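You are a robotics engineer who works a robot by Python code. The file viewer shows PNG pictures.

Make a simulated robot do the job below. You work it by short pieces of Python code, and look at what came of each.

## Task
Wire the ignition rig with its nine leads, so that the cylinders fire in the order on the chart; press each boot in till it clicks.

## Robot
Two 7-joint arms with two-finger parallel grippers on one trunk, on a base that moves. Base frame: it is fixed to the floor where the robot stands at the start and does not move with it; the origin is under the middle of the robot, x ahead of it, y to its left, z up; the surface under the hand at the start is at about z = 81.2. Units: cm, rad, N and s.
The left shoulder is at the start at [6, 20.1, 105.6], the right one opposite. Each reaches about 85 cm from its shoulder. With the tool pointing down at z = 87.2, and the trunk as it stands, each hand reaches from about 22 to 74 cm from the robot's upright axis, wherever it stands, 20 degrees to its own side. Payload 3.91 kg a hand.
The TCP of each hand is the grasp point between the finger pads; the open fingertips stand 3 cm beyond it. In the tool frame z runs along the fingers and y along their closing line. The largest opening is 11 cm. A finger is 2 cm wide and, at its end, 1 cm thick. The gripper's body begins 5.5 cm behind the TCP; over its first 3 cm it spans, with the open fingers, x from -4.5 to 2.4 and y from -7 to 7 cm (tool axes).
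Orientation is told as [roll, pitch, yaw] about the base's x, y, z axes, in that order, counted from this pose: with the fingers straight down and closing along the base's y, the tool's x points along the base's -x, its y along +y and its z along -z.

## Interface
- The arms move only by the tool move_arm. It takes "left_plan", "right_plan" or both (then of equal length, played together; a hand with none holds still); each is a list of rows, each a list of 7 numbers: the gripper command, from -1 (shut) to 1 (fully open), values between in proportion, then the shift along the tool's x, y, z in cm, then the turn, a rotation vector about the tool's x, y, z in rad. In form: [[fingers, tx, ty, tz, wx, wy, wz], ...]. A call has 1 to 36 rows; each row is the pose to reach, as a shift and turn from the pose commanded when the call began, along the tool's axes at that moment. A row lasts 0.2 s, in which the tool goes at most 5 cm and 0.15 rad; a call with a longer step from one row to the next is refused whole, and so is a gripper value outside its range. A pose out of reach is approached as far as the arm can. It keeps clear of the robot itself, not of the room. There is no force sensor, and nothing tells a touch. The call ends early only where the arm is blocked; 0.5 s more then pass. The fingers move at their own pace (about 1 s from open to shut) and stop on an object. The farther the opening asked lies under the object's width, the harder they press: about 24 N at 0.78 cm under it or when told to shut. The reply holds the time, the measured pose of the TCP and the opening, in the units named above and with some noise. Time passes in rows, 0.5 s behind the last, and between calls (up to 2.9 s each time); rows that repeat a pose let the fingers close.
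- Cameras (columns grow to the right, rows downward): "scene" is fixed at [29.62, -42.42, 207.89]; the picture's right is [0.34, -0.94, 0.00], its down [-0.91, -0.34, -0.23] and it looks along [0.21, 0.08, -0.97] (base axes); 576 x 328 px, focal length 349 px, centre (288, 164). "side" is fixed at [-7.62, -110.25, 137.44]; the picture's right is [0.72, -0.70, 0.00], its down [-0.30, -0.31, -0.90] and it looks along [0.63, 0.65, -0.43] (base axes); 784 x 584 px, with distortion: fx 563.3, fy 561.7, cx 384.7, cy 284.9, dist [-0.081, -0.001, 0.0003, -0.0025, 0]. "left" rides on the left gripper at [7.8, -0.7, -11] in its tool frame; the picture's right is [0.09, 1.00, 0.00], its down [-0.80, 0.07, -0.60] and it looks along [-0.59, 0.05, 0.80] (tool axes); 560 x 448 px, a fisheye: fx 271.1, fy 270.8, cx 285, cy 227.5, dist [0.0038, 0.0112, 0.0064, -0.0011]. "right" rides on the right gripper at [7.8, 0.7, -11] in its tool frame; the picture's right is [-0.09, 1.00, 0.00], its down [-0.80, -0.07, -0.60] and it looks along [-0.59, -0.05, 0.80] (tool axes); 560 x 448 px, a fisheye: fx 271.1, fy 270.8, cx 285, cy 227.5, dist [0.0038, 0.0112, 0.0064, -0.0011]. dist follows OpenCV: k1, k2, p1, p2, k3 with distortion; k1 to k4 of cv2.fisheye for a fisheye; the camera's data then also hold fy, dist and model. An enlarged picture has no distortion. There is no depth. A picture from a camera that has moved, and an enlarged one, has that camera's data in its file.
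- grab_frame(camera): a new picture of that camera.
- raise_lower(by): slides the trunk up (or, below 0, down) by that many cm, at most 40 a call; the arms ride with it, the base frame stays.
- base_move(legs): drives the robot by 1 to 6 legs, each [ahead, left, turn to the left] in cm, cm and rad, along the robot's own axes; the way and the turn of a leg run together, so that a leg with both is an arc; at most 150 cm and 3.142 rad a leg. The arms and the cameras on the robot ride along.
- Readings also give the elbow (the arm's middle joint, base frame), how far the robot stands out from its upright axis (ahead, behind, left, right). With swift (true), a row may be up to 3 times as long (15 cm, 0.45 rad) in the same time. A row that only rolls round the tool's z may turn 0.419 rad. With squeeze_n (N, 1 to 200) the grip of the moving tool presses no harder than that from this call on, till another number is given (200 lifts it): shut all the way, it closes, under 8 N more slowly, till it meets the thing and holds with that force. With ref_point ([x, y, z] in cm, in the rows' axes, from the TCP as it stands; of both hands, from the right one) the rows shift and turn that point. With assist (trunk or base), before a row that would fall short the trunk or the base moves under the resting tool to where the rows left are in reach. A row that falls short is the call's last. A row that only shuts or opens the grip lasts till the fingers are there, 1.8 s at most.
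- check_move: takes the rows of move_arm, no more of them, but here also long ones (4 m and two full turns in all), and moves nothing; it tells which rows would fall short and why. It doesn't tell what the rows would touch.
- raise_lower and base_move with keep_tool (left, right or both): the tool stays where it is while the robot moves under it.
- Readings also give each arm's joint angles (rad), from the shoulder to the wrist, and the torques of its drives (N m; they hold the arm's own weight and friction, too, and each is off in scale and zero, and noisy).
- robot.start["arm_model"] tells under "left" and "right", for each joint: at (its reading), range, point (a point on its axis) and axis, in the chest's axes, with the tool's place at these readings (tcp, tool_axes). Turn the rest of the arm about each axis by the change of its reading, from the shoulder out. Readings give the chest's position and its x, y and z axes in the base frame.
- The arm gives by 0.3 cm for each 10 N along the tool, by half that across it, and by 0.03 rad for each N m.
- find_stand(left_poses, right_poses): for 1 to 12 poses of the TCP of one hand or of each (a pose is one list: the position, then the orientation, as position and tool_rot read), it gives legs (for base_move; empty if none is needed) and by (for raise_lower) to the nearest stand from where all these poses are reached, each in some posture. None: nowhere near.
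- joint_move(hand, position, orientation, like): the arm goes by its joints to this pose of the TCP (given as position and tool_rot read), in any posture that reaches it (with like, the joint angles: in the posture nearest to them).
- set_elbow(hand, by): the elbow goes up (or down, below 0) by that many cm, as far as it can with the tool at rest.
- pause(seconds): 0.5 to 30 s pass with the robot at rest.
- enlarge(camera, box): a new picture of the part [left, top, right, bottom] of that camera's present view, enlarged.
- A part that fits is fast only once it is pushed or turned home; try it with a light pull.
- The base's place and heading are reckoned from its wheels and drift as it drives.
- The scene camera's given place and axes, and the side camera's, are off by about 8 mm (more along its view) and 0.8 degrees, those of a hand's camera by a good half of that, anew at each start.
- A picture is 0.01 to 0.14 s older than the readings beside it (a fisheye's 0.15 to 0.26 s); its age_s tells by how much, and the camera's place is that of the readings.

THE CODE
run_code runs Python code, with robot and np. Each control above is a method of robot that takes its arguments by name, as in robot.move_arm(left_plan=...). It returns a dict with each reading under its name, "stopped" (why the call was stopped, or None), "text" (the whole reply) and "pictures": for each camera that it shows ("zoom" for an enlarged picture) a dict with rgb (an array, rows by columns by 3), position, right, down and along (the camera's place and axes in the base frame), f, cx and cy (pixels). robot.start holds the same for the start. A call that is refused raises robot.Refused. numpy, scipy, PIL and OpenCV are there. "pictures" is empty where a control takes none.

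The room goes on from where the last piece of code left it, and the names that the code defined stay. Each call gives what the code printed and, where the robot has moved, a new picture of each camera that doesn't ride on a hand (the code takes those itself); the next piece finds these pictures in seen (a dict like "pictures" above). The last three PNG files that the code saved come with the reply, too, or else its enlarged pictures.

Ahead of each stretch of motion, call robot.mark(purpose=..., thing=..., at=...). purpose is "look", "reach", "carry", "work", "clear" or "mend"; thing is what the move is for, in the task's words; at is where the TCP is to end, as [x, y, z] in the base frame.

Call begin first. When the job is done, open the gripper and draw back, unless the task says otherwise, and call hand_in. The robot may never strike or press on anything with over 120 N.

Request:
begin()

```text
The code runs in /workdir/runs/start0.
time: 0.0
left_position: [44.32, 3.97, 110.5]
left_tool_rot: [0.001, 0.003, 0.0]
left_width: 11.02
left_joint angles: [-0.621, 0.494, -0.089, 1.447, -0.262, 1.391, 0.611]
left_joint torques: [-5.82, -7.56, 1.97, -4.14, 0.11, 0.03, -0.06]
left_elbow: [19.03, 21.57, 136.78]
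right_position: [42.12, -35.51, 115.85]
right_tool_rot: [0.002, 0.001, 0.001]
right_width: 11.02
right_joint angles: [-0.031, 0.15, -0.162, 1.4, -0.323, 1.548, -0.129]
right_joint torques: [-2.88, -12.16, 2.91, -6.07, 0.02, 0.01, -0.03]
right_elbow: [11.05, -31.48, 137.31]
trunk travel left (down, up): [-50.0, 9.0]
robot x, y, heading: [0.25, -0.02, 0.001]
stands out: [49.6, 28.7, 29.7, 42.5]
chest position: [0.15, -0.18, 105.58]
chest axes: [[1.0, 0.0, -0.0016], [0.0, 1.0, 0.0007], [0.0016, -0.0007, 1.0]]
at 0 s; pictures: scene, side
```

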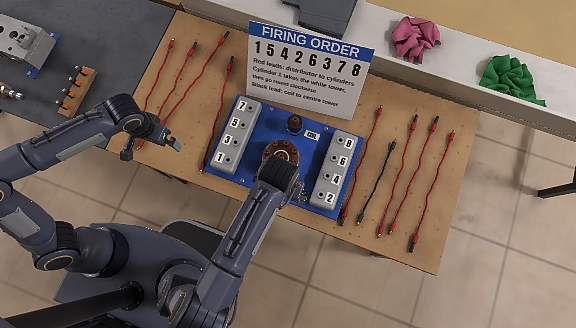

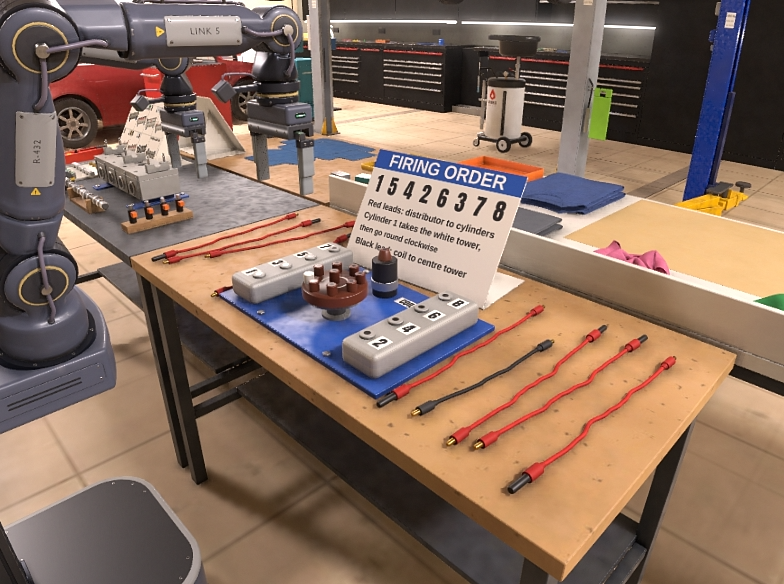

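```python
from PIL import Image
import cv2
print(robot.start.keys())
print(robot.start['arm_model'])
for c,p in robot.start['pictures'].items():
    print(c,{k:v for k,v in p.items() if k!='rgb'})
def save(p,name):
    Image.fromarray(np.asarray(p['rgb'] if isinstance(p,dict) else p).astype(np.uint8)).save(name)
r=robot.enlarge(camera='side',box=[280,230,430,340]); z=r['pictures']['zoom']; print(z['rgb'].shape,{k:v for k,v in z.items() if k!='rgb'}); save(z,'a.png')
r=robot.enlarge(camera='scene',box=[200,80,370,230]); z=r['pictures']['zoom']; save(z,'b.png')
r=robot.enlarge(camera='scene',box=[220,10,390,130]); z=r['pictures']['zoom']; save(z,'c.png')
```

```text
dict_keys(['stopped', 'text', 'time', 'left_position', 'left_tool_rot', 'left_width', 'left_joint angles', 'left_joint torques', 'left_elbow', 'right_position', 'right_tool_rot', 'right_width', 'right_joint angles', 'right_joint torques', 'right_elbow', 'trunk travel left (down, up)', 'robot x, y, heading', 'stands out', 'chest position', 'chest axes', 'pictures', 'arm_model'])
{'left': {'at': [-0.62099, 0.49428, -0.08884, 1.44758, -0.26128, 1.3912, 0.61034], 'range': [[-2.25147, 2.25147], [-1.46608, 2.05949], [-2.56563, 2.56563], [0.03491, 2.6529], [-2.86234, 2.86234], [-2.00713, 2.00713], [-3.00197, 3.00197]], 'point': [[5.85, 14.68, -15.1], [5.83, 20.21, 0.02], [9.72, 20.65, 9.37], [18.82, 21.68, 31.19], [26.87, 16.05, 29.43], [43.99, 4.08, 25.69], [44.0, 4.07, 18.69]], 'axis': [[-0.0015, 0.3436, 0.9391], [0.5823, 0.7638, -0.2785], [-0.3843, -0.0433, -0.9222], [0.5164, 0.8179, -0.2536], [-0.8067, 0.564, 0.1763], [0.5731, 0.8195, 0.0007], [-0.0023, 0.0008, 1.0]], 'slides': [False, False, False, False, False, False, False], 'tcp': [44.03, 4.06, 5.19], 'tool_axes': [[-1.0, -0.0001, -0.0023], [-0.0001, 1.0, -0.0008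], [0.0023, -0.0008, -1.0]]}, 'right': {'at': [-0.03142, 0.1494, -0.16214, 1.39975, -0.32271, 1.54846, -0.12846], 'range': [[-2.25147, 2.25147], [-1.46608, 2.05949], [-2.56563, 2.56563], [0.03491, 2.6529], [-2.86234, 2.86234], [-2.00713, 2.00713], [-3.00197, 3.00197]], 'point': [[5.85, -14.56, -15.08], [5.83, -20.07, 0.05], [7.32, -23.45, 9.49], [10.8, -31.36, 31.51], [20.7, -32.64, 31.31], [41.74, -35.36, 30.89], [41.76, -35.36, 23.89]], 'axis': [[0.0015, 0.3423, -0.9396], [-0.032, 0.9391, 0.342], [0.1472, -0.334, 0.931], [0.128, 0.9398, 0.317], [0.9916, -0.1283, -0.02], [0.1283, 0.9917, -0.0002], [0.0023, -0.0005, -1.0]], 'slides': [False, False, False, False, False, False, False], 'tcp': [41.79, -35.37, 10.39], 'tool_axes': [[-1.0, 0.0002, -0.0023], [0.0002, 1.0, -0.0005], [0.0023, -0.0005, -1.0]]}}
scene {'position': array([ 29.62, -42.42, 207.89]), 'right': array([ 0.3448, -0.9387,  0.    ]), 'down': array([-0.9138, -0.3356, -0.2286]), 'along': array([ 0.2146,  0.0788, -0.9735]), 'f': 349.1, 'cx': 288.0, 'cy': 164.0, 'age_s': 0.04}
right {'position': array([ 34.36, -34.87, 126.76]), 'right': array([8.820e-02, 9.961e-01, 2.000e-04]), 'down': array([ 0.8022, -0.0712,  0.5929]), 'along': array([ 0.5905, -0.0521, -0.8053]), 'f': 271.1, 'cx': 285.0, 'cy': 227.5, 'fy': 270.8, 'dist': array([ 0.0038,  0.0112,  0.0064, -0.0011]), 'model': 'fisheye', 'age_s': 0.203}
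left {'position': array([ 36.71,   3.2 , 121.63]), 'right': array([-0.0892,  0.996 ,  0.0016]), 'down': array([0.8008, 0.0708, 0.5947]), 'along': array([ 0.5921,  0.0543, -0.804 ]), 'f': 271.1, 'cx': 285.0, 'cy': 227.5, 'fy': 270.8, 'dist': array([ 0.0038,  0.0112,  0.0064, -0.0011]), 'model': 'fisheye', 'age_s': 0.232}
side {'position': array([  -7.62, -110.25,  137.44]), 'right': array([ 0.716 , -0.6981,  0.    ]), 'down': array([-0.3024, -0.3101, -0.9013]), 'along': array([ 0.6292,  0.6453, -0.4331]), 'f': 563.3, 'cx': 384.7, 'cy': 284.9, 'fy': 561.7, 'dist': array([-0.081 , -0.001 ,  0.0003, -0.0025,  0.    ]), 'model': 'radial', 'age_s': 0.045}
(585, 784, 3) {'position': array([  -7.62, -110.25,  137.44]), 'right': array([ 0.716 , -0.6981,  0.    ]), 'down': array([-0.3024, -0.3101, -0.9013]), 'along': array([ 0.6292,  0.6453, -0.4331]), 'f': 2938.3, 'cx': 547.0, 'cy': 291.8, 'age_s': 0.045}
at 0 s; pictures: a.png, b.png, c.png
```

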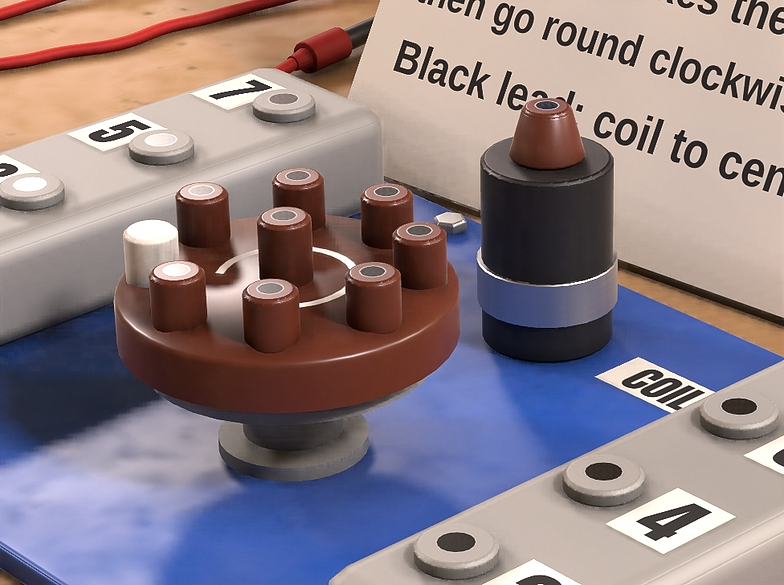

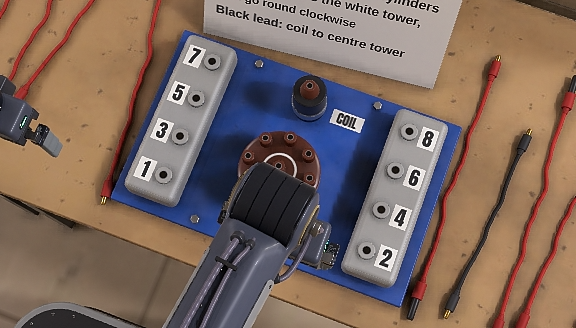

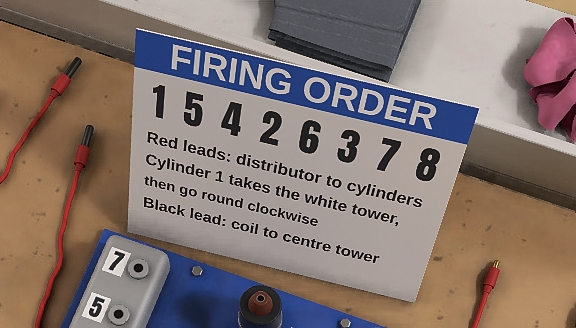

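```python
r=robot.grab_frame(camera='left'); L0=r['pictures']['left']; save(cv2.resize(L0['rgb'],None,fx=2,fy=2,interpolation=cv2.INTER_CUBIC),'a.png')
r=robot.grab_frame(camera='right'); R0=r['pictures']['right']; save(cv2.resize(R0['rgb'],None,fx=2,fy=2,interpolation=cv2.INTER_CUBIC),'b.png')
r=robot.enlarge(camera='side',box=[360,290,700,510]); z=r['pictures']['zoom']; save(z,'c.png')
print(r['text'])
```

```text
2.20 times; it has an f, cx and cy of its own
at 0 s; pictures: a.png, b.png, c.png
```

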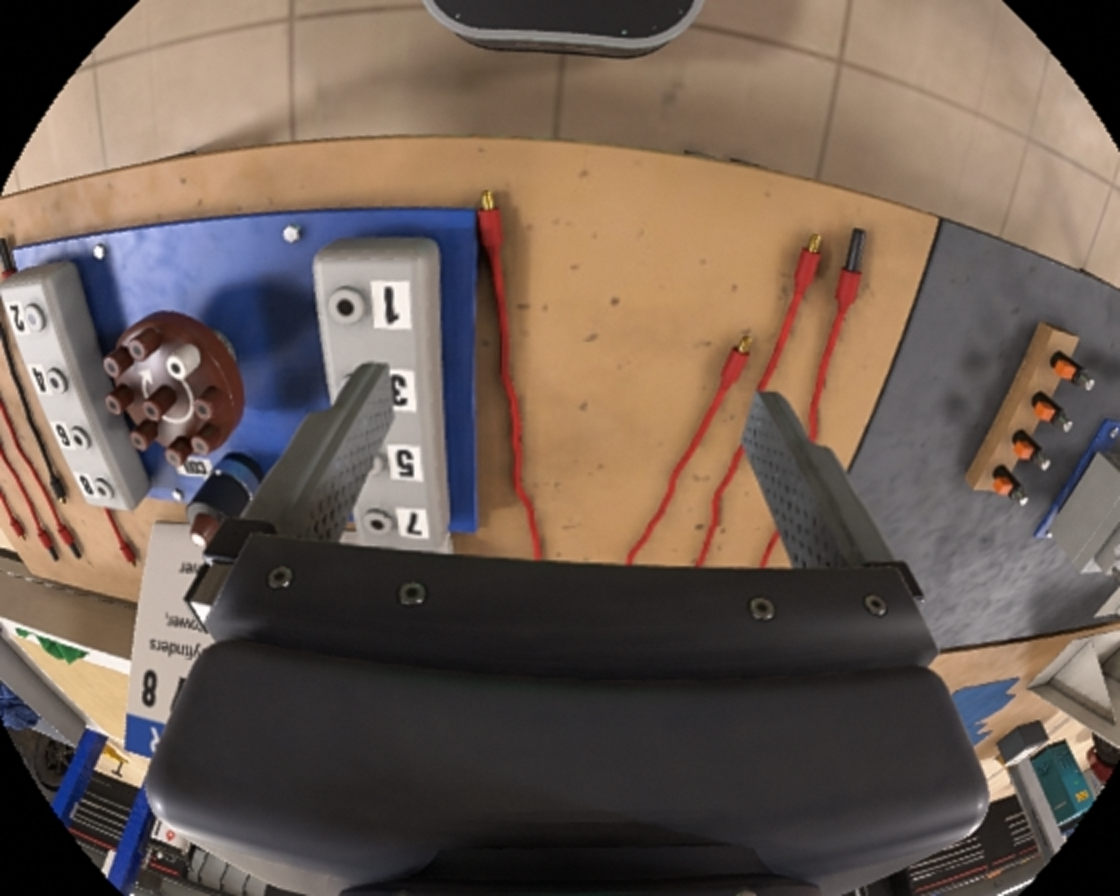

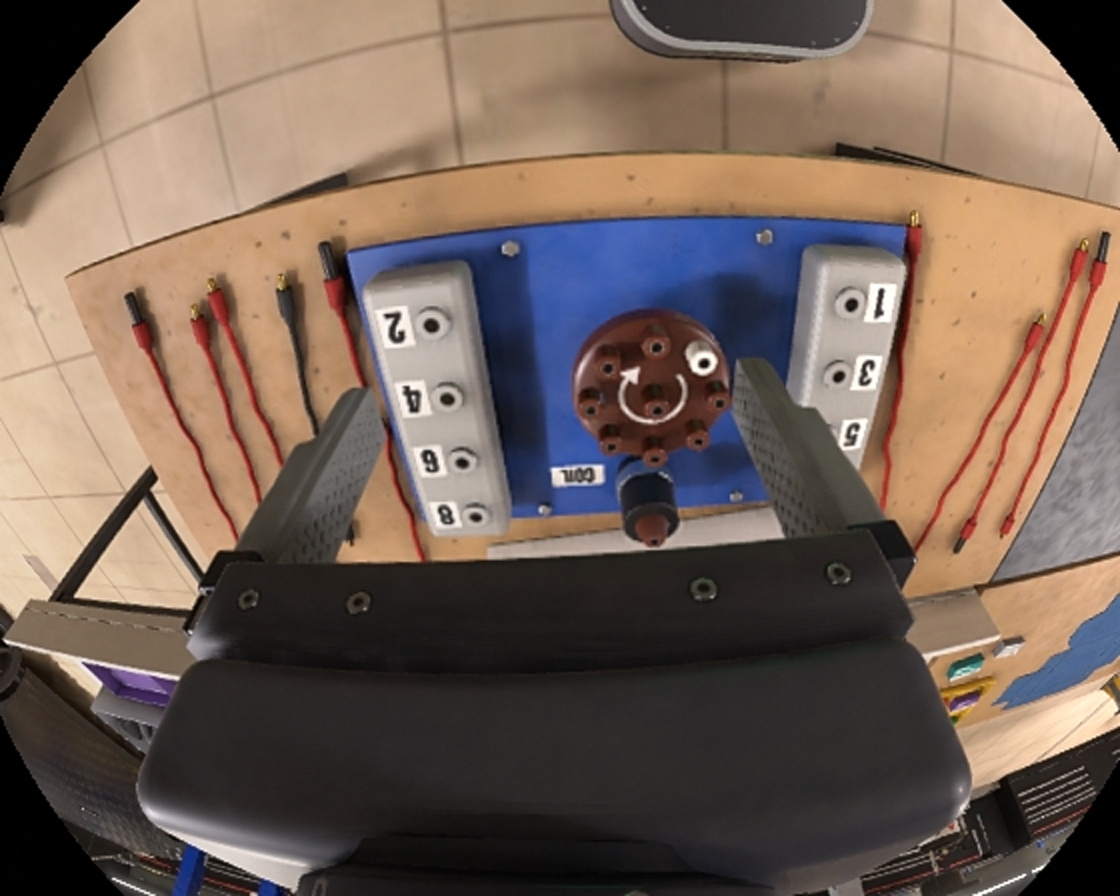

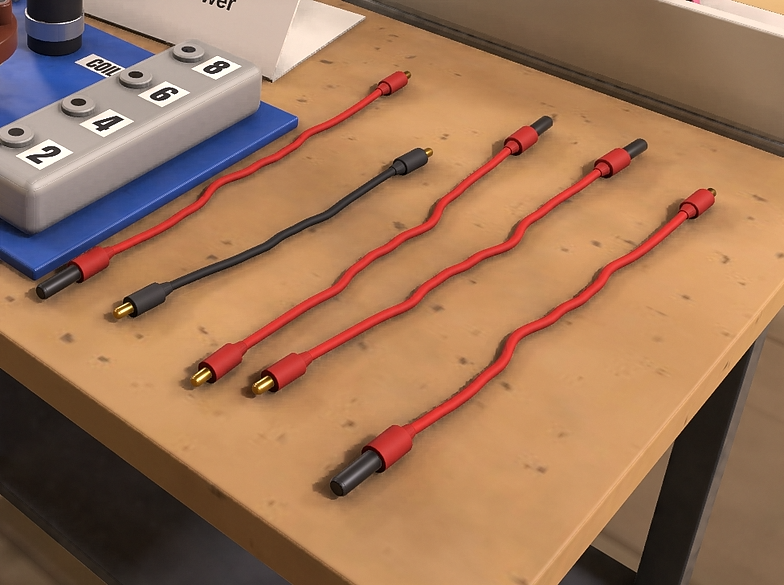

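```python
import pickle
from scipy.spatial.transform import Rotation as Rot
from scipy.optimize import least_squares
def zoom(cam,box,name=None):
    r=robot.enlarge(camera=cam,box=[int(b) for b in box]); z=dict(r['pictures']['zoom']); z['cam']=cam
    if name: save(z,name)
    return z
def info(z): print({k:(v if k!='rgb' else v.shape) for k,v in z.items()})
Z={}
Z['r_dist']=zoom('right',[270,150,400,280],'a.png'); info(Z['r_dist'])
Z['r_even']=zoom('right',[150,120,290,280],'b.png'); info(Z['r_even'])
Z['l_dist']=zoom('left',[30,140,190,290],'c.png'); info(Z['l_dist'])
print(robot.grab_frame(camera='right').keys())
```

```text
{'position': array([ 34.36, -34.87, 126.76]), 'right': array([8.820e-02, 9.961e-01, 2.000e-04]), 'down': array([ 0.8022, -0.0712,  0.5929]), 'along': array([ 0.5905, -0.0521, -0.8053]), 'f': 1072.8, 'cx': 61.1, 'cy': 335.8, 'age_s': 0.203, 'rgb': (560, 560, 3), 'cam': 'right'}
{'position': array([ 34.36, -34.87, 126.76]), 'right': array([8.820e-02, 9.961e-01, 2.000e-04]), 'down': array([ 0.8022, -0.0712,  0.5929]), 'along': array([ 0.5905, -0.0521, -0.8053]), 'f': 832.7, 'cx': 511.4, 'cy': 381.6, 'age_s': 0.203, 'rgb': (560, 560, 3), 'cam': 'right'}
{'position': array([ 36.71,   3.2 , 121.63]), 'right': array([-0.0892,  0.996 ,  0.0016]), 'down': array([0.8008, 0.0708, 0.5947]), 'along': array([ 0.5921,  0.0543, -0.804 ]), 'f': 541.5, 'cx': 757.6, 'cy': 319.3, 'age_s': 0.232, 'rgb': (560, 560, 3), 'cam': 'left'}
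dict_keys(['stopped', 'text', 'taken', 'pictures'])
at 0 s; pictures: a.png, b.png, c.png
```

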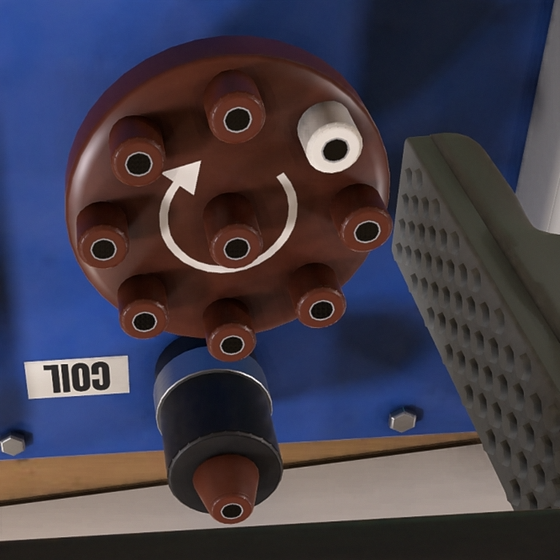

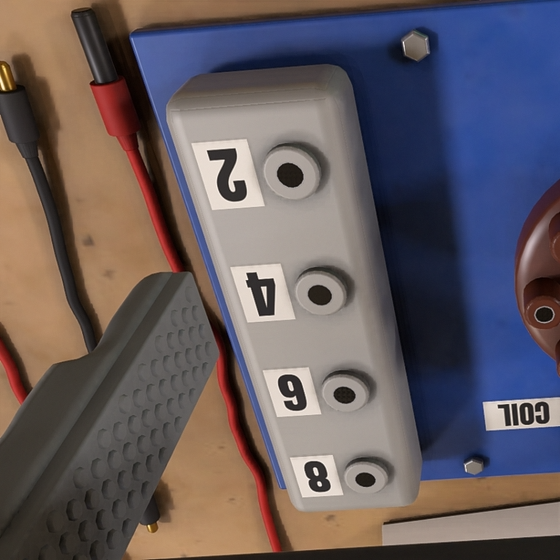

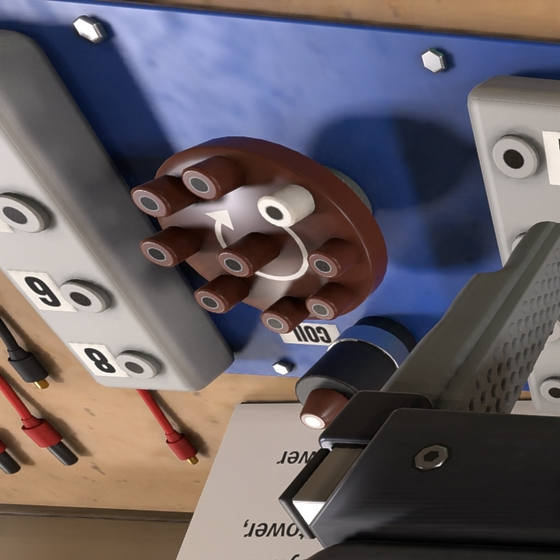

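```python
def camR(c): return np.array([c['right'],c['down'],c['along']],float)
def proj(c,P):
    P=np.atleast_2d(np.array(P,float)); q=(P-c['position'])@camR(c).T
    m=c.get('model'); f=c['f']; fy=c.get('fy',f)
    if m=='fisheye':
        r=np.hypot(q[:,0],q[:,1]); th=np.arctan2(r,q[:,2]); k=c['dist']
        td=th*(1+k[0]*th**2+k[1]*th**4+k[2]*th**6+k[3]*th**8); s=td/np.maximum(r,1e-9)
        x,y=q[:,0]*s,q[:,1]*s
    else:
        x,y=q[:,0]/q[:,2],q[:,1]/q[:,2]
        if m=='radial':
            k1,k2,p1,p2,k3=c['dist']; r2=x*x+y*y; g=1+k1*r2+k2*r2**2+k3*r2**3
            x,y=x*g+2*p1*x*y+p2*(r2+2*x*x), y*g+p1*(r2+2*y*y)+2*p2*x*y
    return np.stack([c['cx']+f*x,c['cy']+fy*y],1)
def ray(c,uv):
    m=c.get('model'); f=c['f']; fy=c.get('fy',f)
    K=np.array([[f,0,c['cx']],[0,fy,c['cy']],[0,0,1]]); p=np.array(uv,float).reshape(1,1,2)
    if m=='fisheye':
        x,y=(uv[0]-c['cx'])/f,(uv[1]-c['cy'])/fy; td=np.hypot(x,y); th=td; k=c['dist']
        for _ in range(30): th=td/(1+k[0]*th**2+k[1]*th**4+k[2]*th**6+k[3]*th**8)
        d=np.array([x/max(td,1e-9)*np.sin(th),y/max(td,1e-9)*np.sin(th),np.cos(th)])
    elif m=='radial':
        x,y=cv2.undistortPoints(p,K,np.array(c['dist']))[0,0]; d=np.array([x,y,1])
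    else: d=np.array([(uv[0]-c['cx'])/f,(uv[1]-c['cy'])/fy,1])
    d=camR(c).T@d; return np.array(c['position'],float),d/np.linalg.norm(d)
def onz(c,uv,z):
    o,d=ray(c,uv); return o+d*(z-o[2])/d[2]
def tri(obs):
    A=np.zeros((3,3));b=np.zeros(3);rs=[ray(c,uv) for c,uv in obs]
    for o,d in rs: M=np.eye(3)-np.outer(d,d);A+=M;b+=M@o
    P=np.linalg.solve(A,b); return P,[np.linalg.norm(np.cross(P-o,d)) for o,d in rs]
np.set_printoptions(precision=2,suppress=True,linewidth=160)
Z['s_dist']=zoom('side',[280,230,430,340]); Z['c_rig']=zoom('scene',[200,80,370,230])
man={'T135':{'r_dist':(336,149),'l_dist':(275,209)},
'T90':{'r_dist':(366,230),'l_dist':(323,263),'s_dist':(201,190)},
'T45':{'r_dist':(322,309),'l_dist':(318,306),'s_dist':(297,176)},
'T0':{'r_dist':(232,344),'l_dist':(277,320),'s_dist':(386,192)},
'T315':{'r_dist':(145,321),'l_dist':(209,300),'s_dist':(419,231)},
'T270':{'r_dist':(104,249),'l_dist':(156,252),'s_dist':(372,271)},
'T225':{'r_dist':(138,163),'l_dist':(149,201),'s_dist':(270,288)},
'T180':{'r_dist':(238,119),'l_dist':(199,185),'s_dist':(176,270)},
'TC':{'r_dist':(237,248),'l_dist':(234,261),'s_dist':(284,215)},
'COIL':{'r_dist':(232,510),'l_dist':(314,421),'s_dist':(546,105)},
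'W2':{'r_even':(290,174),'s_dist':(456,542)},
'W4':{'r_even':(320,295),'s_dist':(603,471),'l_dist':(15,213)},
'W6':{'r_even':(345,395),'s_dist':(739,406),'l_dist':(82,296)},
'W8':{'r_even':(366,479),'l_dist':(137,364)},
'W1':{'l_dist':(513,158),'c_rig':(163,174)},
'W3':{'s_dist':(29,183),'c_rig':(180,136)},
'W5':{'s_dist':(161,140),'c_rig':(196,98)},
'W7':{'s_dist':(283,98),'c_rig':(212,62),'l_dist':(556,393)}}
H={}
for k,v in man.items():
    P,e=tri([(Z[c],uv) for c,uv in v.items()]); H[k]=P; print(k,P,np.array(e))
Z['c_left']=zoom('scene',[120,20,260,180],'a.png'); Z['c_right']=zoom('scene',[325,95,475,260],'b.png')
Z['l_leads']=zoom('left',[225,80,450,290],'c.png')
```

```text
T135 [ 54.01 -26.02  89.59] [0.25 0.25]
T90 [ 57.38 -24.26  90.26] [0.57 0.41 0.37]
T45 [ 60.99 -25.85  90.33] [0.52 0.38 0.32]
T0 [ 62.61 -29.46  90.22] [0.62 0.45 0.37]
T315 [ 61.   -33.2   90.34] [0.56 0.48 0.32]
T270 [ 57.29 -34.7   90.37] [0.55 0.49 0.31]
T225 [ 53.61 -33.18  90.34] [0.54 0.47 0.33]
T180 [ 52.16 -29.45  90.34] [0.52 0.5  0.33]
TC [ 57.34 -29.47  90.88] [0.53 0.4  0.33]
COIL [ 71.54 -29.48  91.48] [0.74 0.57 0.38]
W2 [ 49.55 -47.26  87.3 ] [0. 0.]
W4 [ 57.18 -47.02  86.84] [0.6  0.3  0.59]
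W6 [ 64.24 -47.04  86.78] [0.66 0.3  0.59]
W8 [ 72.43 -48.07  85.49] [0.42 0.42]
W1 [ 50.63 -11.74  86.51] [0.16 0.16]
W3 [ 57.23 -12.06  87.09] [0.1 0.1]
W5 [ 64.31 -12.06  87.02] [0.09 0.09]
W7 [ 71.57 -11.79  86.88] [0.12 0.46 0.43]
at 0 s; pictures: a.png, b.png, c.png
```

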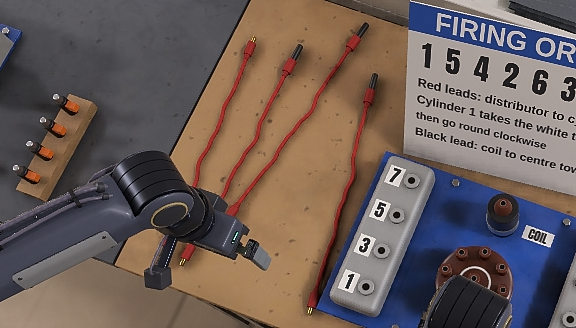

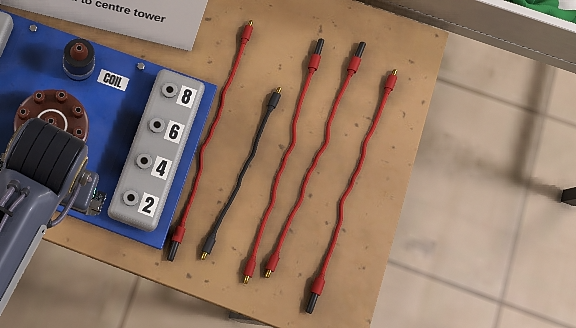

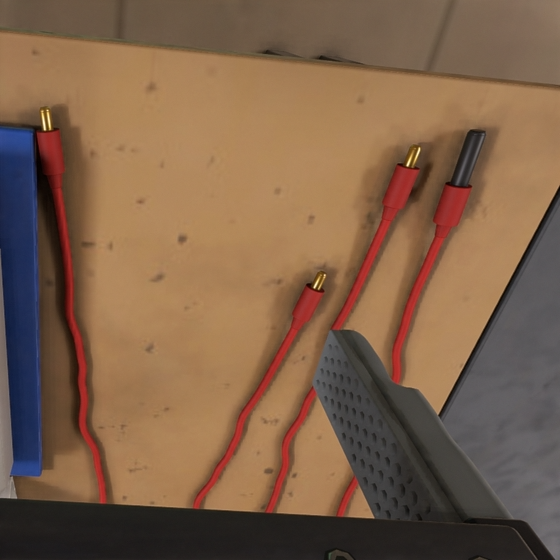

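```python
def frame(cam):
    p=dict(robot.grab_frame(camera=cam)['pictures'][cam]); p['cam']=cam; return p
def zoom_at(cam,P,half=None,full=None,name=None):
    full=full or frame(cam); h,w=full['rgb'].shape[:2]; u,v=proj(full,P)[0]
    hw=half or w/12.; hh=hw*h/w if cam in('scene','side') else hw
    u=np.clip(u,hw,w-hw); v=np.clip(v,hh,h-hh)
    return zoom(cam,[round(u-hw),round(v-hh),round(u+hw),round(v+hh)],name)
def montage(tiles,name,cols=5):
    h=max(t.shape[0] for t in tiles); w=max(t.shape[1] for t in tiles); rows=(len(tiles)+cols-1)//cols
    M=np.zeros((rows*h,min(cols,len(tiles))*w,3),np.uint8)
    for i,t in enumerate(tiles): M[i//cols*h:i//cols*h+t.shape[0],i%cols*w:i%cols*w+t.shape[1]]=t
    save(M,name)
def crop(img,u,v,r,s):
    M=np.array([[s,0,-s*u+r*s],[0,s,-s*v+r*s]],float)
    return cv2.warpAffine(np.ascontiguousarray(img),M,(int(2*r*s),int(2*r*s)),flags=cv2.INTER_CUBIC)
def disc(z,uv,tol=22):
    g=cv2.GaussianBlur(np.ascontiguousarray(z['rgb']),(0,0),0.8).astype(np.float32)
    u,v=int(round(uv[0])),int(round(uv[1]))
    c=g[v-1:v+2,u-1:u+2].mean((0,1)); m=(np.linalg.norm(g-c,axis=2)<tol*1.7).astype(np.uint8)
    n,lab=cv2.connectedComponents(m,connectivity=4); mm=lab==lab[v,u]; ys,xs=np.nonzero(mm)
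    return np.array([xs.mean(),ys.mean()]),mm.sum()
F={c:frame(c) for c in ['scene','side','left','right']}
# seed by the manual picks, transferred along their rays
extra={'W2':{'c_rig':(367,250)},'W4':{'c_rig':(381,210)},'W6':{'c_rig':(395,170)},'W8':{'c_rig':(409,131)},'COIL':{'c_rig':(310,87)},
'T45':{'c_rig':(266,139)},'T0':{'c_rig':(290,137)},'T315':{'c_rig':(308,154)},'T270':{'c_rig':(309,177)},'T90':{'c_rig':(248,155)}}
for k,v in extra.items(): man[k].update(v)
Z['r_odd']=zoom('right',[380,115,470,230]); Z['s_even']=zoom('side',[335,280,485,400]); Z['s_odd']=zoom('side',[225,225,365,315]); Z['l_odd']=zoom('left',[140,110,250,280])
montage([Z['r_odd']['rgb'],Z['l_odd']['rgb']],'a.png'); save(Z['s_even'],'b.png'); save(Z['s_odd'],'c.png'); print(Z['r_odd']['rgb'].shape,Z['l_odd']['rgb'].shape)
```

```text
(560, 560, 3) (560, 560, 3)
at 0 s; pictures: a.png, b.png, c.png
```

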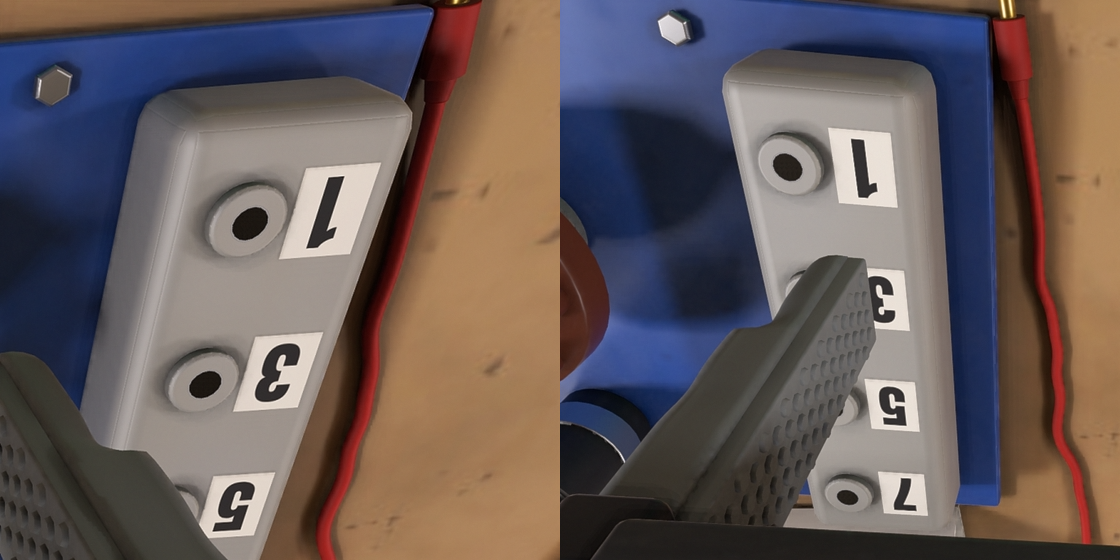

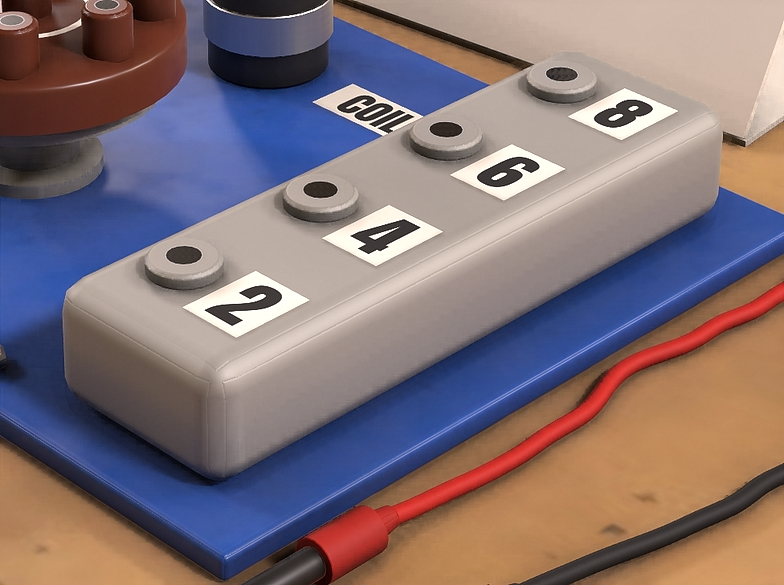

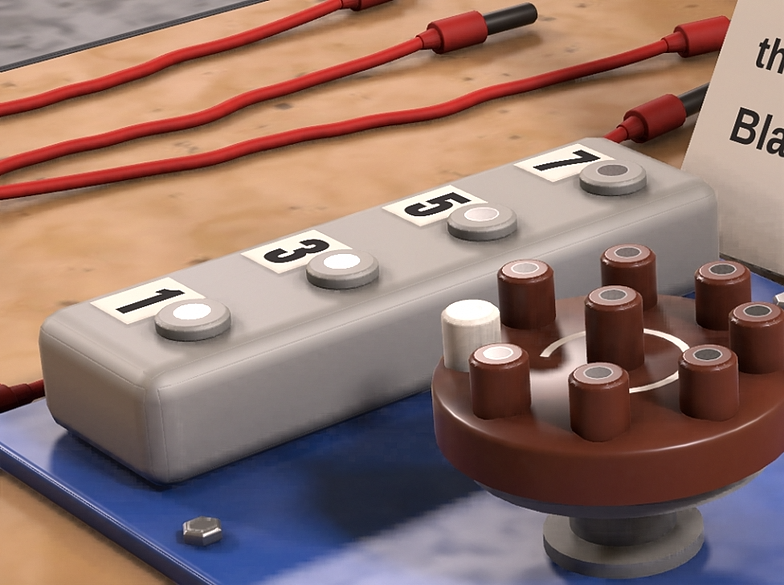

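```python
man['W1'].update({'r_odd':(251,224),'l_odd':(227,167),'s_odd':(194,311)}); man['W3'].update({'r_odd':(204,385),'s_odd':(342,261)})
man['W5'].update({'s_odd':(481,214)}); man['W7'].update({'s_odd':(613,170),'l_odd':(287,497)}); man['W7'].pop('l_dist')
man['W2'].update({'s_even':(183,255)});man['W4'].update({'s_even':(320,190)});man['W6'].update({'s_even':(446,130)});man['W8'].update({'s_even':(561,74)})
obs=[]; tiles=[]
for k,v in man.items():
    for c,uv in v.items():
        p,n=disc(Z[c],uv,14); ok=np.linalg.norm(p-uv)<2.5 and n>8
        q=p if ok else np.array(uv,float); obs.append((k,Z[c],q))
        t=crop(Z[c]['rgb'],q[0],q[1],20,2.5); cv2.circle(t,(50,50),1,(0,255,0) if ok else (255,0,255),-1); cv2.putText(t,k+c,(0,10),0,0.35,(255,255,0)); tiles.append(t)
montage(tiles,'a.png',11)
names=list(H)
def rig(p):
    cx,cy,yaw,R,zt,zc,dco,zco,wy,wx0,wd,zw,a0=p
    d={}
    for a in range(0,360,45): d['T%d'%a]=[R*np.cos(np.radians(a)+a0),R*np.sin(np.radians(a)+a0),zt]
    d['TC']=[0,0,zc]; d['COIL']=[dco,0,zco]
    for i in range(4):
        d['W%d'%(2*i+1)]=[wx0+i*wd,wy,zw]; d['W%d'%(2*i+2)]=[wx0+i*wd,-wy,zw]
    M=Rot.from_euler('z',yaw).as_matrix()
    return {k:M@np.array(v)+[cx,cy,0] for k,v in d.items()}
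def corr(c,x):
    # x: shift (cm) and turn (rad) in the camera's own axes
    Rm=camR(c); u,_,vt=np.linalg.svd(Rm); Rm=u@vt
    d=dict(c); d['position']=np.array(c['position'])+Rm.T@x[:3]; Rn=(Rm.T@Rot.from_rotvec(x[3:6]).as_matrix()).T
    d['right'],d['down'],d['along']=Rn; return d
cams=['scene','side','left','right']
sig={'scene':[.6,.6,1.,.01,.01,.01],'side':[.6,.6,1.,.01,.01,.01],'left':[.3,.3,.4,.005,.005,.005],'right':[.3,.3,.4,.005,.005,.005]}
def res(x):
    G=rig(x[:13]); r=[]
    for k,c,uv in obs:
        i=cams.index(c['cam']); r+=list((proj(corr(c,x[13+6*i:19+6*i]),G[k])[0]-uv)/0.7)
    for i,c in enumerate(cams): r+=list(x[13+6*i:19+6*i]/sig[c])
    return np.array(r)
x0=np.r_[57.3,-29.5,0,5.2,90.3,90.9,14.2,91.5,17.6,-7.2,7.2,86.9,0,np.zeros(24)]
s=least_squares(res,x0,loss='soft_l1'); np.set_printoptions(precision=3); print(s.x[:13]); print(s.x[13:].reshape(4,6)); r=res(s.x)[:-24].reshape(-1,2)*.7; print(np.sqrt((r**2).mean()))
for (k,c,uv),e in zip(obs,r):
    if np.linalg.norm(e)>1.2: print(k,c['cam'],e)
cov=np.linalg.inv(s.jac.T@s.jac); print(np.sqrt(np.diag(cov))[:13])
CC={c:s.x[13+6*i:19+6*i] for i,c in enumerate(cams)}; rigp=s.x[:13]; H=rig(rigp)
```

```text
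[ 57.359 -29.466  -0.009   5.23   90.416  91.     14.072  91.635  17.591  -7.039   7.046  86.797   0.001]
[[-0.022 -0.01   0.164  0.001 -0.     0.001]
 [ 0.448 -0.111 -0.443 -0.002 -0.001  0.002]
 [-0.086 -0.165  0.042  0.    -0.006  0.005]
 [ 0.198  0.07  -0.085 -0.006  0.007 -0.   ]]
0.7074069044555403
T135 left [-0.925  3.128]
T90 left [-0.445  2.089]
T45 left [2.269 2.605]
T45 scene [-0.815 -1.301]
T0 left [-1.986  2.202]
T315 left [ 0.95 -1.1 ]
T270 left [ 0.45  -1.208]
TC left [-0.636  2.495]
COIL left [ 0.3   -1.532]
COIL scene [-0.471 -1.554]
W4 left [ 1.302 -1.957]
W8 left [-1.601  0.996]
[0.31  0.262 0.004 0.036 0.353 0.351 0.104 0.35  0.116 0.049 0.05  0.371 0.002]
at 0 s; pictures: a.png
```

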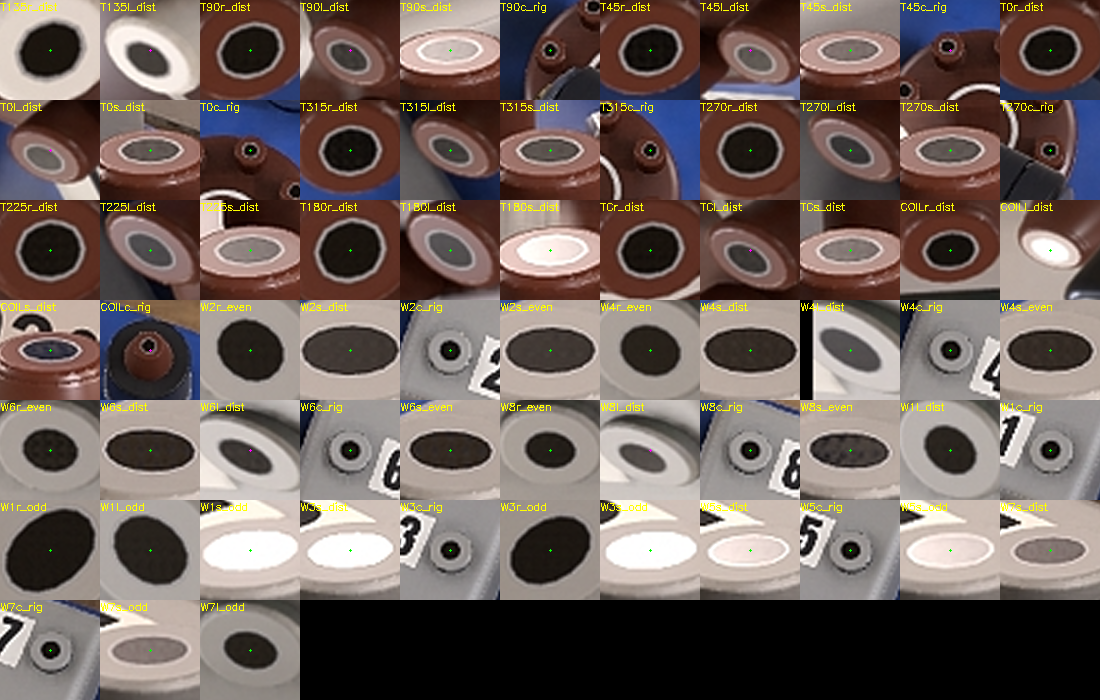

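```python
obs=[o for o in obs if not (o[1] is Z['l_dist'] and o[0] in('T135','T90','T45','T0','TC','W4','W8'))]
def res2(x):
    return np.r_[res(x),(x[[3,6,8,9,10,12]]-[5.2,14,17.5,-7,7,0])/np.array([.01,.01,.01,.01,.01,.001])]
s=least_squares(res2,s.x,loss='soft_l1'); print(s.x[:13]); print(s.x[13:].reshape(4,6))
CC={c:s.x[13+6*i:19+6*i] for i,c in enumerate(cams)}; rigp=s.x[:13]; H=rig(rigp)
def C(c): return corr(c,CC[c['cam']])
Z['s1']=zoom('side',[365,365,505,465],'a.png'); Z['s2']=zoom('side',[440,405,570,505],'b.png'); Z['s3']=zoom('side',[515,285,685,400],'c.png')
```

```text
[ 57.153 -29.439  -0.008   5.2    90.62   91.215  13.999  91.816  17.5    -7.001   7.002  87.017  -0.   ]
[[-0.04  -0.013  0.543 -0.    -0.001  0.001]
 [ 0.328 -0.271 -0.005 -0.002 -0.002  0.002]
 [-0.197 -0.179  0.039  0.003 -0.008  0.006]
 [ 0.25   0.057 -0.144 -0.005  0.007 -0.   ]]
at 0 s; pictures: a.png, b.png, c.png
```

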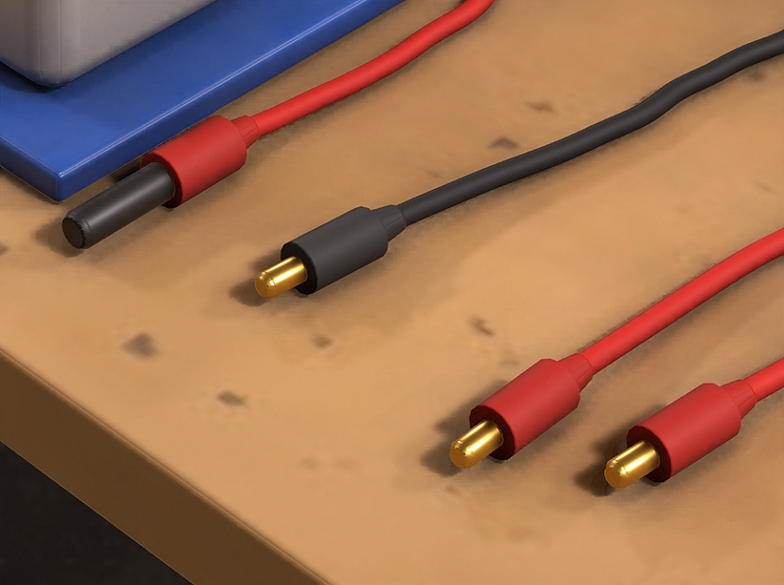

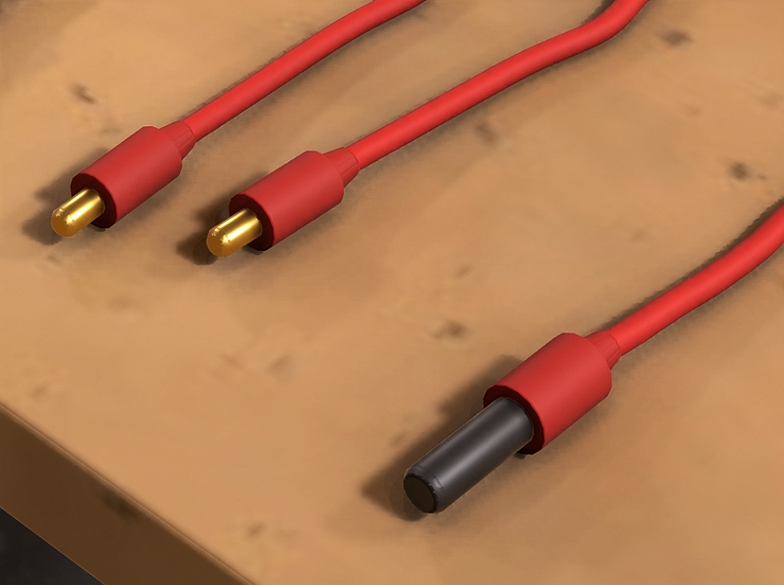

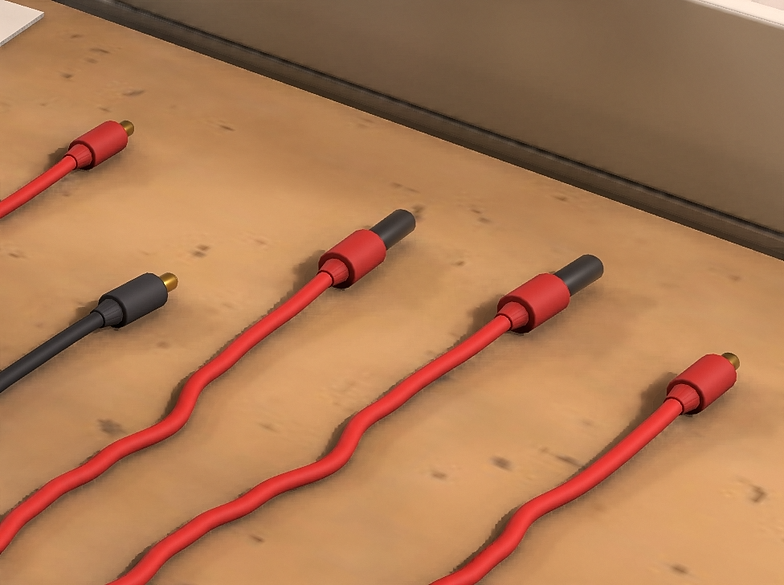

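```python
Z['c1']=zoom('scene',[330,200,426,255]); Z['c2']=zoom('scene',[365,100,461,155]); Z['c3']=zoom('scene',[155,25,251,80]);Z['c4']=zoom('scene',[120,125,216,180])
montage([Z[k]['rgb'] for k in['c1','c2','c3','c4']],'a.png',2)
Z['r1']=zoom('right',[50,110,190,190]); Z['r2']=zoom('right',[125,110,200,185]); 
montage([Z[k]['rgb'] for k in['r1','r2']],'b.png',2)
Z['l1']=zoom('left',[210,85,285,160]); Z['l2']=zoom('left',[355,105,445,200]); 
montage([Z[k]['rgb'] for k in['l1','l2']],'c.png',2)
```

```text
at 0 s; pictures: a.png, b.png, c.png
```

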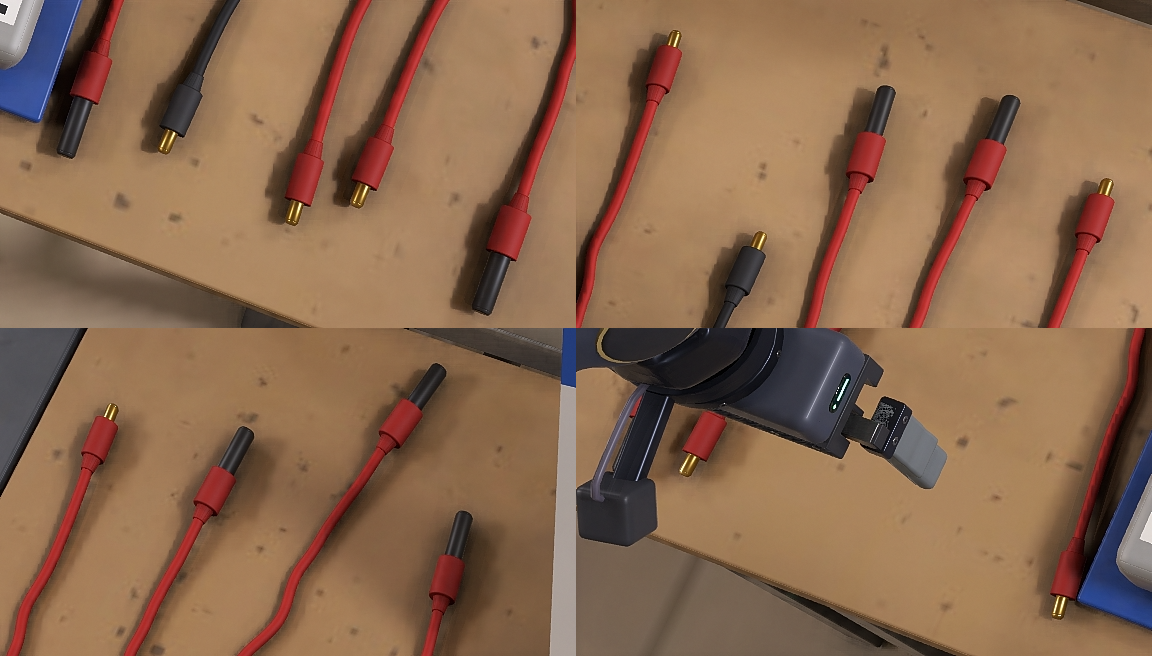

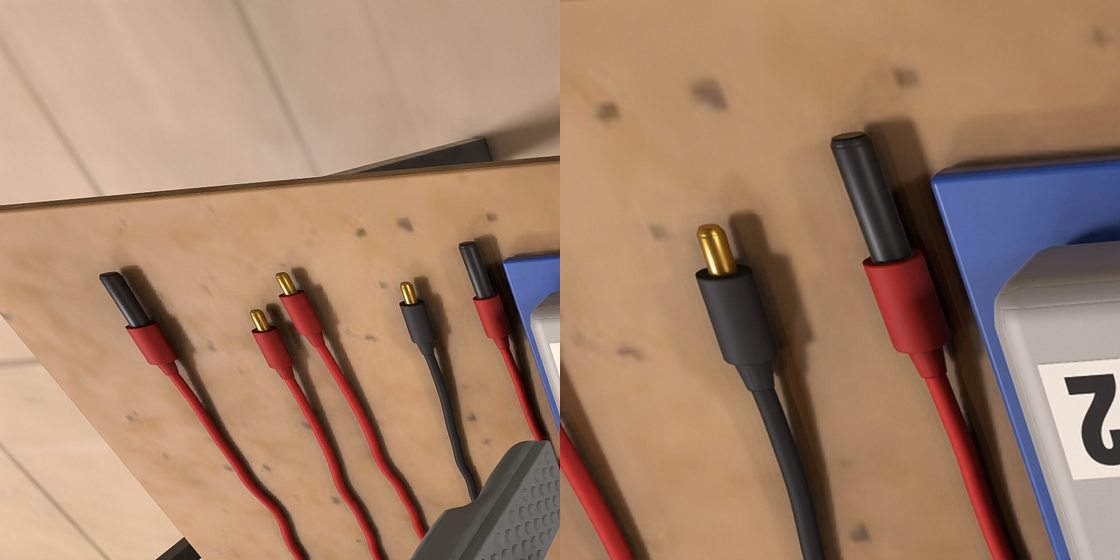

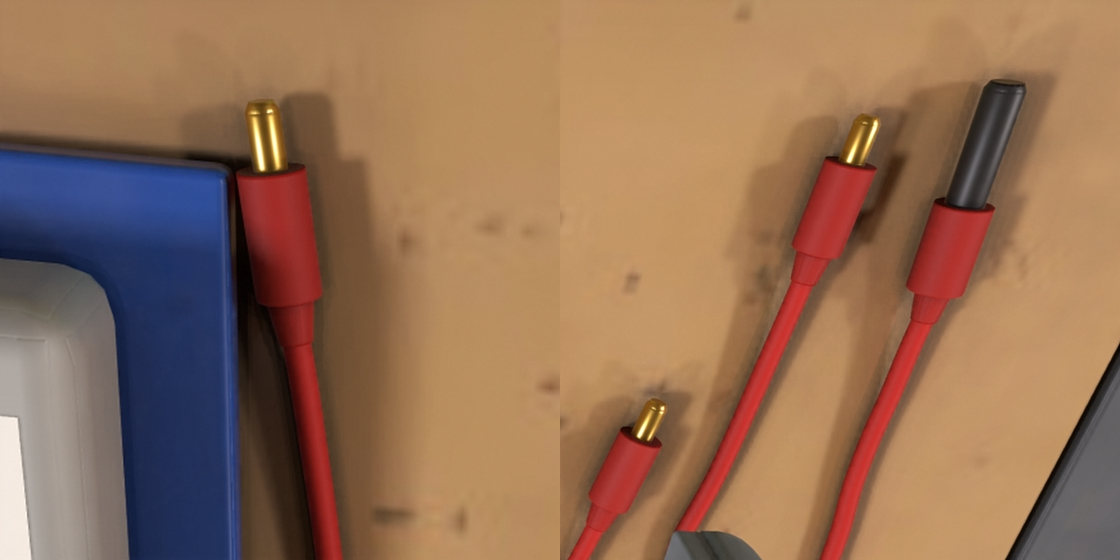

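```python
np.set_printoptions(precision=2)
def T(d): 
    P,e=tri([(C(Z[k]),uv) for k,uv in d.items()]); return P,np.array(e)
print('K tip',T({'s1':(263,286),'r2':(150,226),'c1':(165,152)}))
print('K front',T({'s1':(297,268),'r2':(162,272),'c1':(175,127)}))
print('K back',T({'s1':(372,228),'r2':(186,356),'c1':(189,91)}))
print('K cone',T({'s1':(399,217),'r2':(201,390),'c1':(196,75)}))
print('R1 tip',T({'s1':(74,233),'r2':(288,137),'c1':(66,156)}))
print('R1 front',T({'s1':(160,181),'r2':(332,259),'c1':(85,96)}))
print('R1 back',T({'s1':(228,141),'r2':(361,342),'c1':(98,56)}))
print('R4 tip',T({'s2':(421,492),'r1':(109,274),'c1':(481,312)}))
print('R4 front',T({'s2':(513,421),'r1':(142,327),'c1':(502,250)}))
print('R4 back',T({'s2':(584,365),'r1':(163,361),'c1':(516,210)}))
print('L1 tip',T({'l1':(261,100),'c4':(481,290)}))
print('plate corner',T({'r2':(374,177),'c1':(42,120),'s1':(60,180)}), T({'l1':(229,168),'c4':(500,273)}))
print('spot',T({'r2':(148,93),'c1':(122,200),'s1':(140,345)}),T({'r2':(346,77),'r1':(491,217)}))
zz=82.1
for k,c,pts in [('R1n','c1',[(66,156),(85,96),(98,56)]),('Kn','c1',[(165,152),(175,127),(189,91)]),('R2n','c1',[(291,224),(298,197),(310,156)]),('R3n','c1',[(356,207),(365,181),(380,142)]),('R4n','c1',[(481,312),(502,250),(516,210)]),
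 ('R1f','c2',[(100,30),(94,49),(82,87)]),('Kf','c2',[(186,232),(177,251),(162,286)]),('R2f','c2',[(311,87),(297,136),(285,176)]),('R3f','c2',[(436,97),(416,144),(402,185)]),('R4f','c2',[(532,179),(526,198),(514,236)]),
 ('L1n','c4',[(481,290),(487,266),(497,226)]),('L1f','c3',[(464,185),(451,232),(442,272)]),('L2f','c3',[(439,37),(411,77),(389,110)]),('L3f','c3',[(247,100),(223,143),(204,179)]),('L4f','c3',[(113,76),(106,93),(92,128)]),
 ('L1n','l1',[(261,100),(270,170),(290,302)]),('L2n','l2',[(97,400),(81,436),(49,507)]),('L3n','l2',[(308,115),(292,163),(257,252)]),('L4n','l2',[(447,82),(403,205),(375,291)])]:
    P=[onz(C(Z[c]),p,zz) for p in pts]; d=P[0]-P[2]
    print(k,P[0][:2],P[1][:2],P[2][:2],'len',np.round([np.linalg.norm(P[0]-P[1]),np.linalg.norm(P[1]-P[2])],2),'dir %.1f'%np.degrees(np.arctan2(d[1],d[0])))
def wid(c,a,b,P):
    c=C(Z[c]); o,d1=ray(c,a); o,d2=ray(c,b); return np.linalg.norm(d1-d2)*np.linalg.norm(np.array(P)-o)
print('pin boot',wid('l1',(246,240),(313,232),[44,-5,82]),'pin',wid('l1',(249,140),(283,136),[42,-5,82]),'cable',wid('l1',(296,450),(323,448),[48,-5,82]))
print('plug boot',wid('r2',(317,307),(376,292),[45,-54,82]),'sleeve',wid('r2',(290,205),(326,195),[42,-54,82]))
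print('holes',wid('r_dist',(226,119),(250,119),H['T180']),wid('r_dist',(210,119),(266,119),H['T180']),wid('r_even',(276,174),(304,174),H['W2']))
```

```text
K tip (array([ 44.91, -62.84,  80.81]), array([0.08, 0.17, 0.21]))
K front (array([ 46.36, -62.98,  80.8 ]), array([0.16, 0.08, 0.24]))
K back (array([ 48.92, -63.27,  80.96]), array([0.06, 0.06, 0.08]))
K cone (array([ 50.05, -63.37,  80.82]), array([0.02, 0.12, 0.14]))
R1 tip (array([ 42.67, -57.41,  80.92]), array([0.04, 0.11, 0.13]))
R1 front (array([ 46.34, -57.39,  80.88]), array([0.11, 0.04, 0.13]))
R1 back (array([ 49.  , -57.44,  80.93]), array([0.04, 0.06, 0.06]))
R4 tip (array([ 42.49, -83.09,  80.95]), array([0.09, 0.15, 0.19]))
R4 front (array([ 46.24, -83.34,  80.87]), array([0.2 , 0.08, 0.18]))
R4 back (array([ 48.84, -83.53,  80.95]), array([0.07, 0.08, 0.11]))
L1 tip (array([42.99, -2.7 , 80.51]), array([0., 0.]))
plate corner (array([ 44.11, -55.32,  80.9 ]), array([0.15, 0.2 , 0.07])) (array([44.39, -3.43, 80.67]), array([0.02, 0.02]))
spot (array([ 41.35, -61.5 ,  80.05]), array([0.06, 0.11, 0.06])) (array([ 34.34, -34.62, 126.91]), array([0., 0.]))
R1n [ 42.5  -57.39] [ 46.24 -57.35] [ 48.78 -57.35] len [3.75 2.53] dir -179.6
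Kn [ 44.74 -62.83] [ 46.35 -62.95] [ 48.67 -63.09] len [1.61 2.32] dir 176.2
R2n [ 43.31 -71.06] [ 44.94 -70.99] [ 47.48 -70.98] len [1.64 2.54] dir -178.9
R3n [ 45.57 -74.37] [ 47.2  -74.45] [ 49.7  -74.64] len [1.64 2.51] dir 176.3
R4n [ 42.3  -82.91] [ 46.14 -83.11] [ 48.65 -83.27] len [3.84 2.52] dir 176.7
R1f [ 91.44 -57.76] [ 90.05 -57.77] [ 87.3  -57.79] len [1.38 2.75] dir 0.5
Kf [ 80.26 -66.73] [ 78.87 -66.54] [ 76.36 -66.3 ] len [1.4  2.53] dir -6.2
R2f [ 92.33 -71.53] [ 88.83 -71.57] [ 85.98 -71.57] len [3.51 2.85] dir 0.4
R3f [ 94.42 -79.2 ] [ 90.91 -78.8 ] [ 87.95 -78.67] len [3.54 2.96] dir -4.6
R4f [ 91.16 -86.28] [ 89.8  -86.23] [ 87.1  -86.13] len [1.36 2.7 ] dir -2.1
L1n [42.83 -3.2 ] [44.34 -2.94] [46.88 -2.52] len [1.53 2.58] dir -170.5
L1f [91.07  3.8 ] [87.57  3.31] [84.68  2.76] len [3.53 2.94] dir 9.3
L2f [100.79   9.61] [97.32 10.22] [94.51 10.66] len [3.52 2.84] dir -9.5
L3f [91.91 19.93] [88.4  20.15] [85.51 20.26] len [3.52 2.89] dir -3.0
L4f [90.47 29.16] [89.13 29.07] [86.4  28.86] len [1.34 2.73] dir 4.2
L1n [42.74 -2.48] [44.1  -2.31] [46.83 -1.9 ] len [1.37 2.76] dir -171.9
L2n [52.4  18.65] [53.75 18.47] [56.57 18.08] len [1.36 2.84] dir 172.3
L3n [43.05 22.36] [44.41 22.4 ] [47.1 22.3] len [1.36 2.69] dir 179.1
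L4n [41.86 26.08] [45.33 26.3 ] [48.01 26.55] len [3.48 2.68] dir -175.6
pin boot 1.5136751372513197 pin 0.7442101145636284 cable 0.6484648366180087
plug boot 1.7395495326760824 sleeve 1.0308003891498079
holes 0.8691332521985552 2.0274901703724497 1.3635156705004416
at 0 s; pictures: none, as the robot has not moved
```

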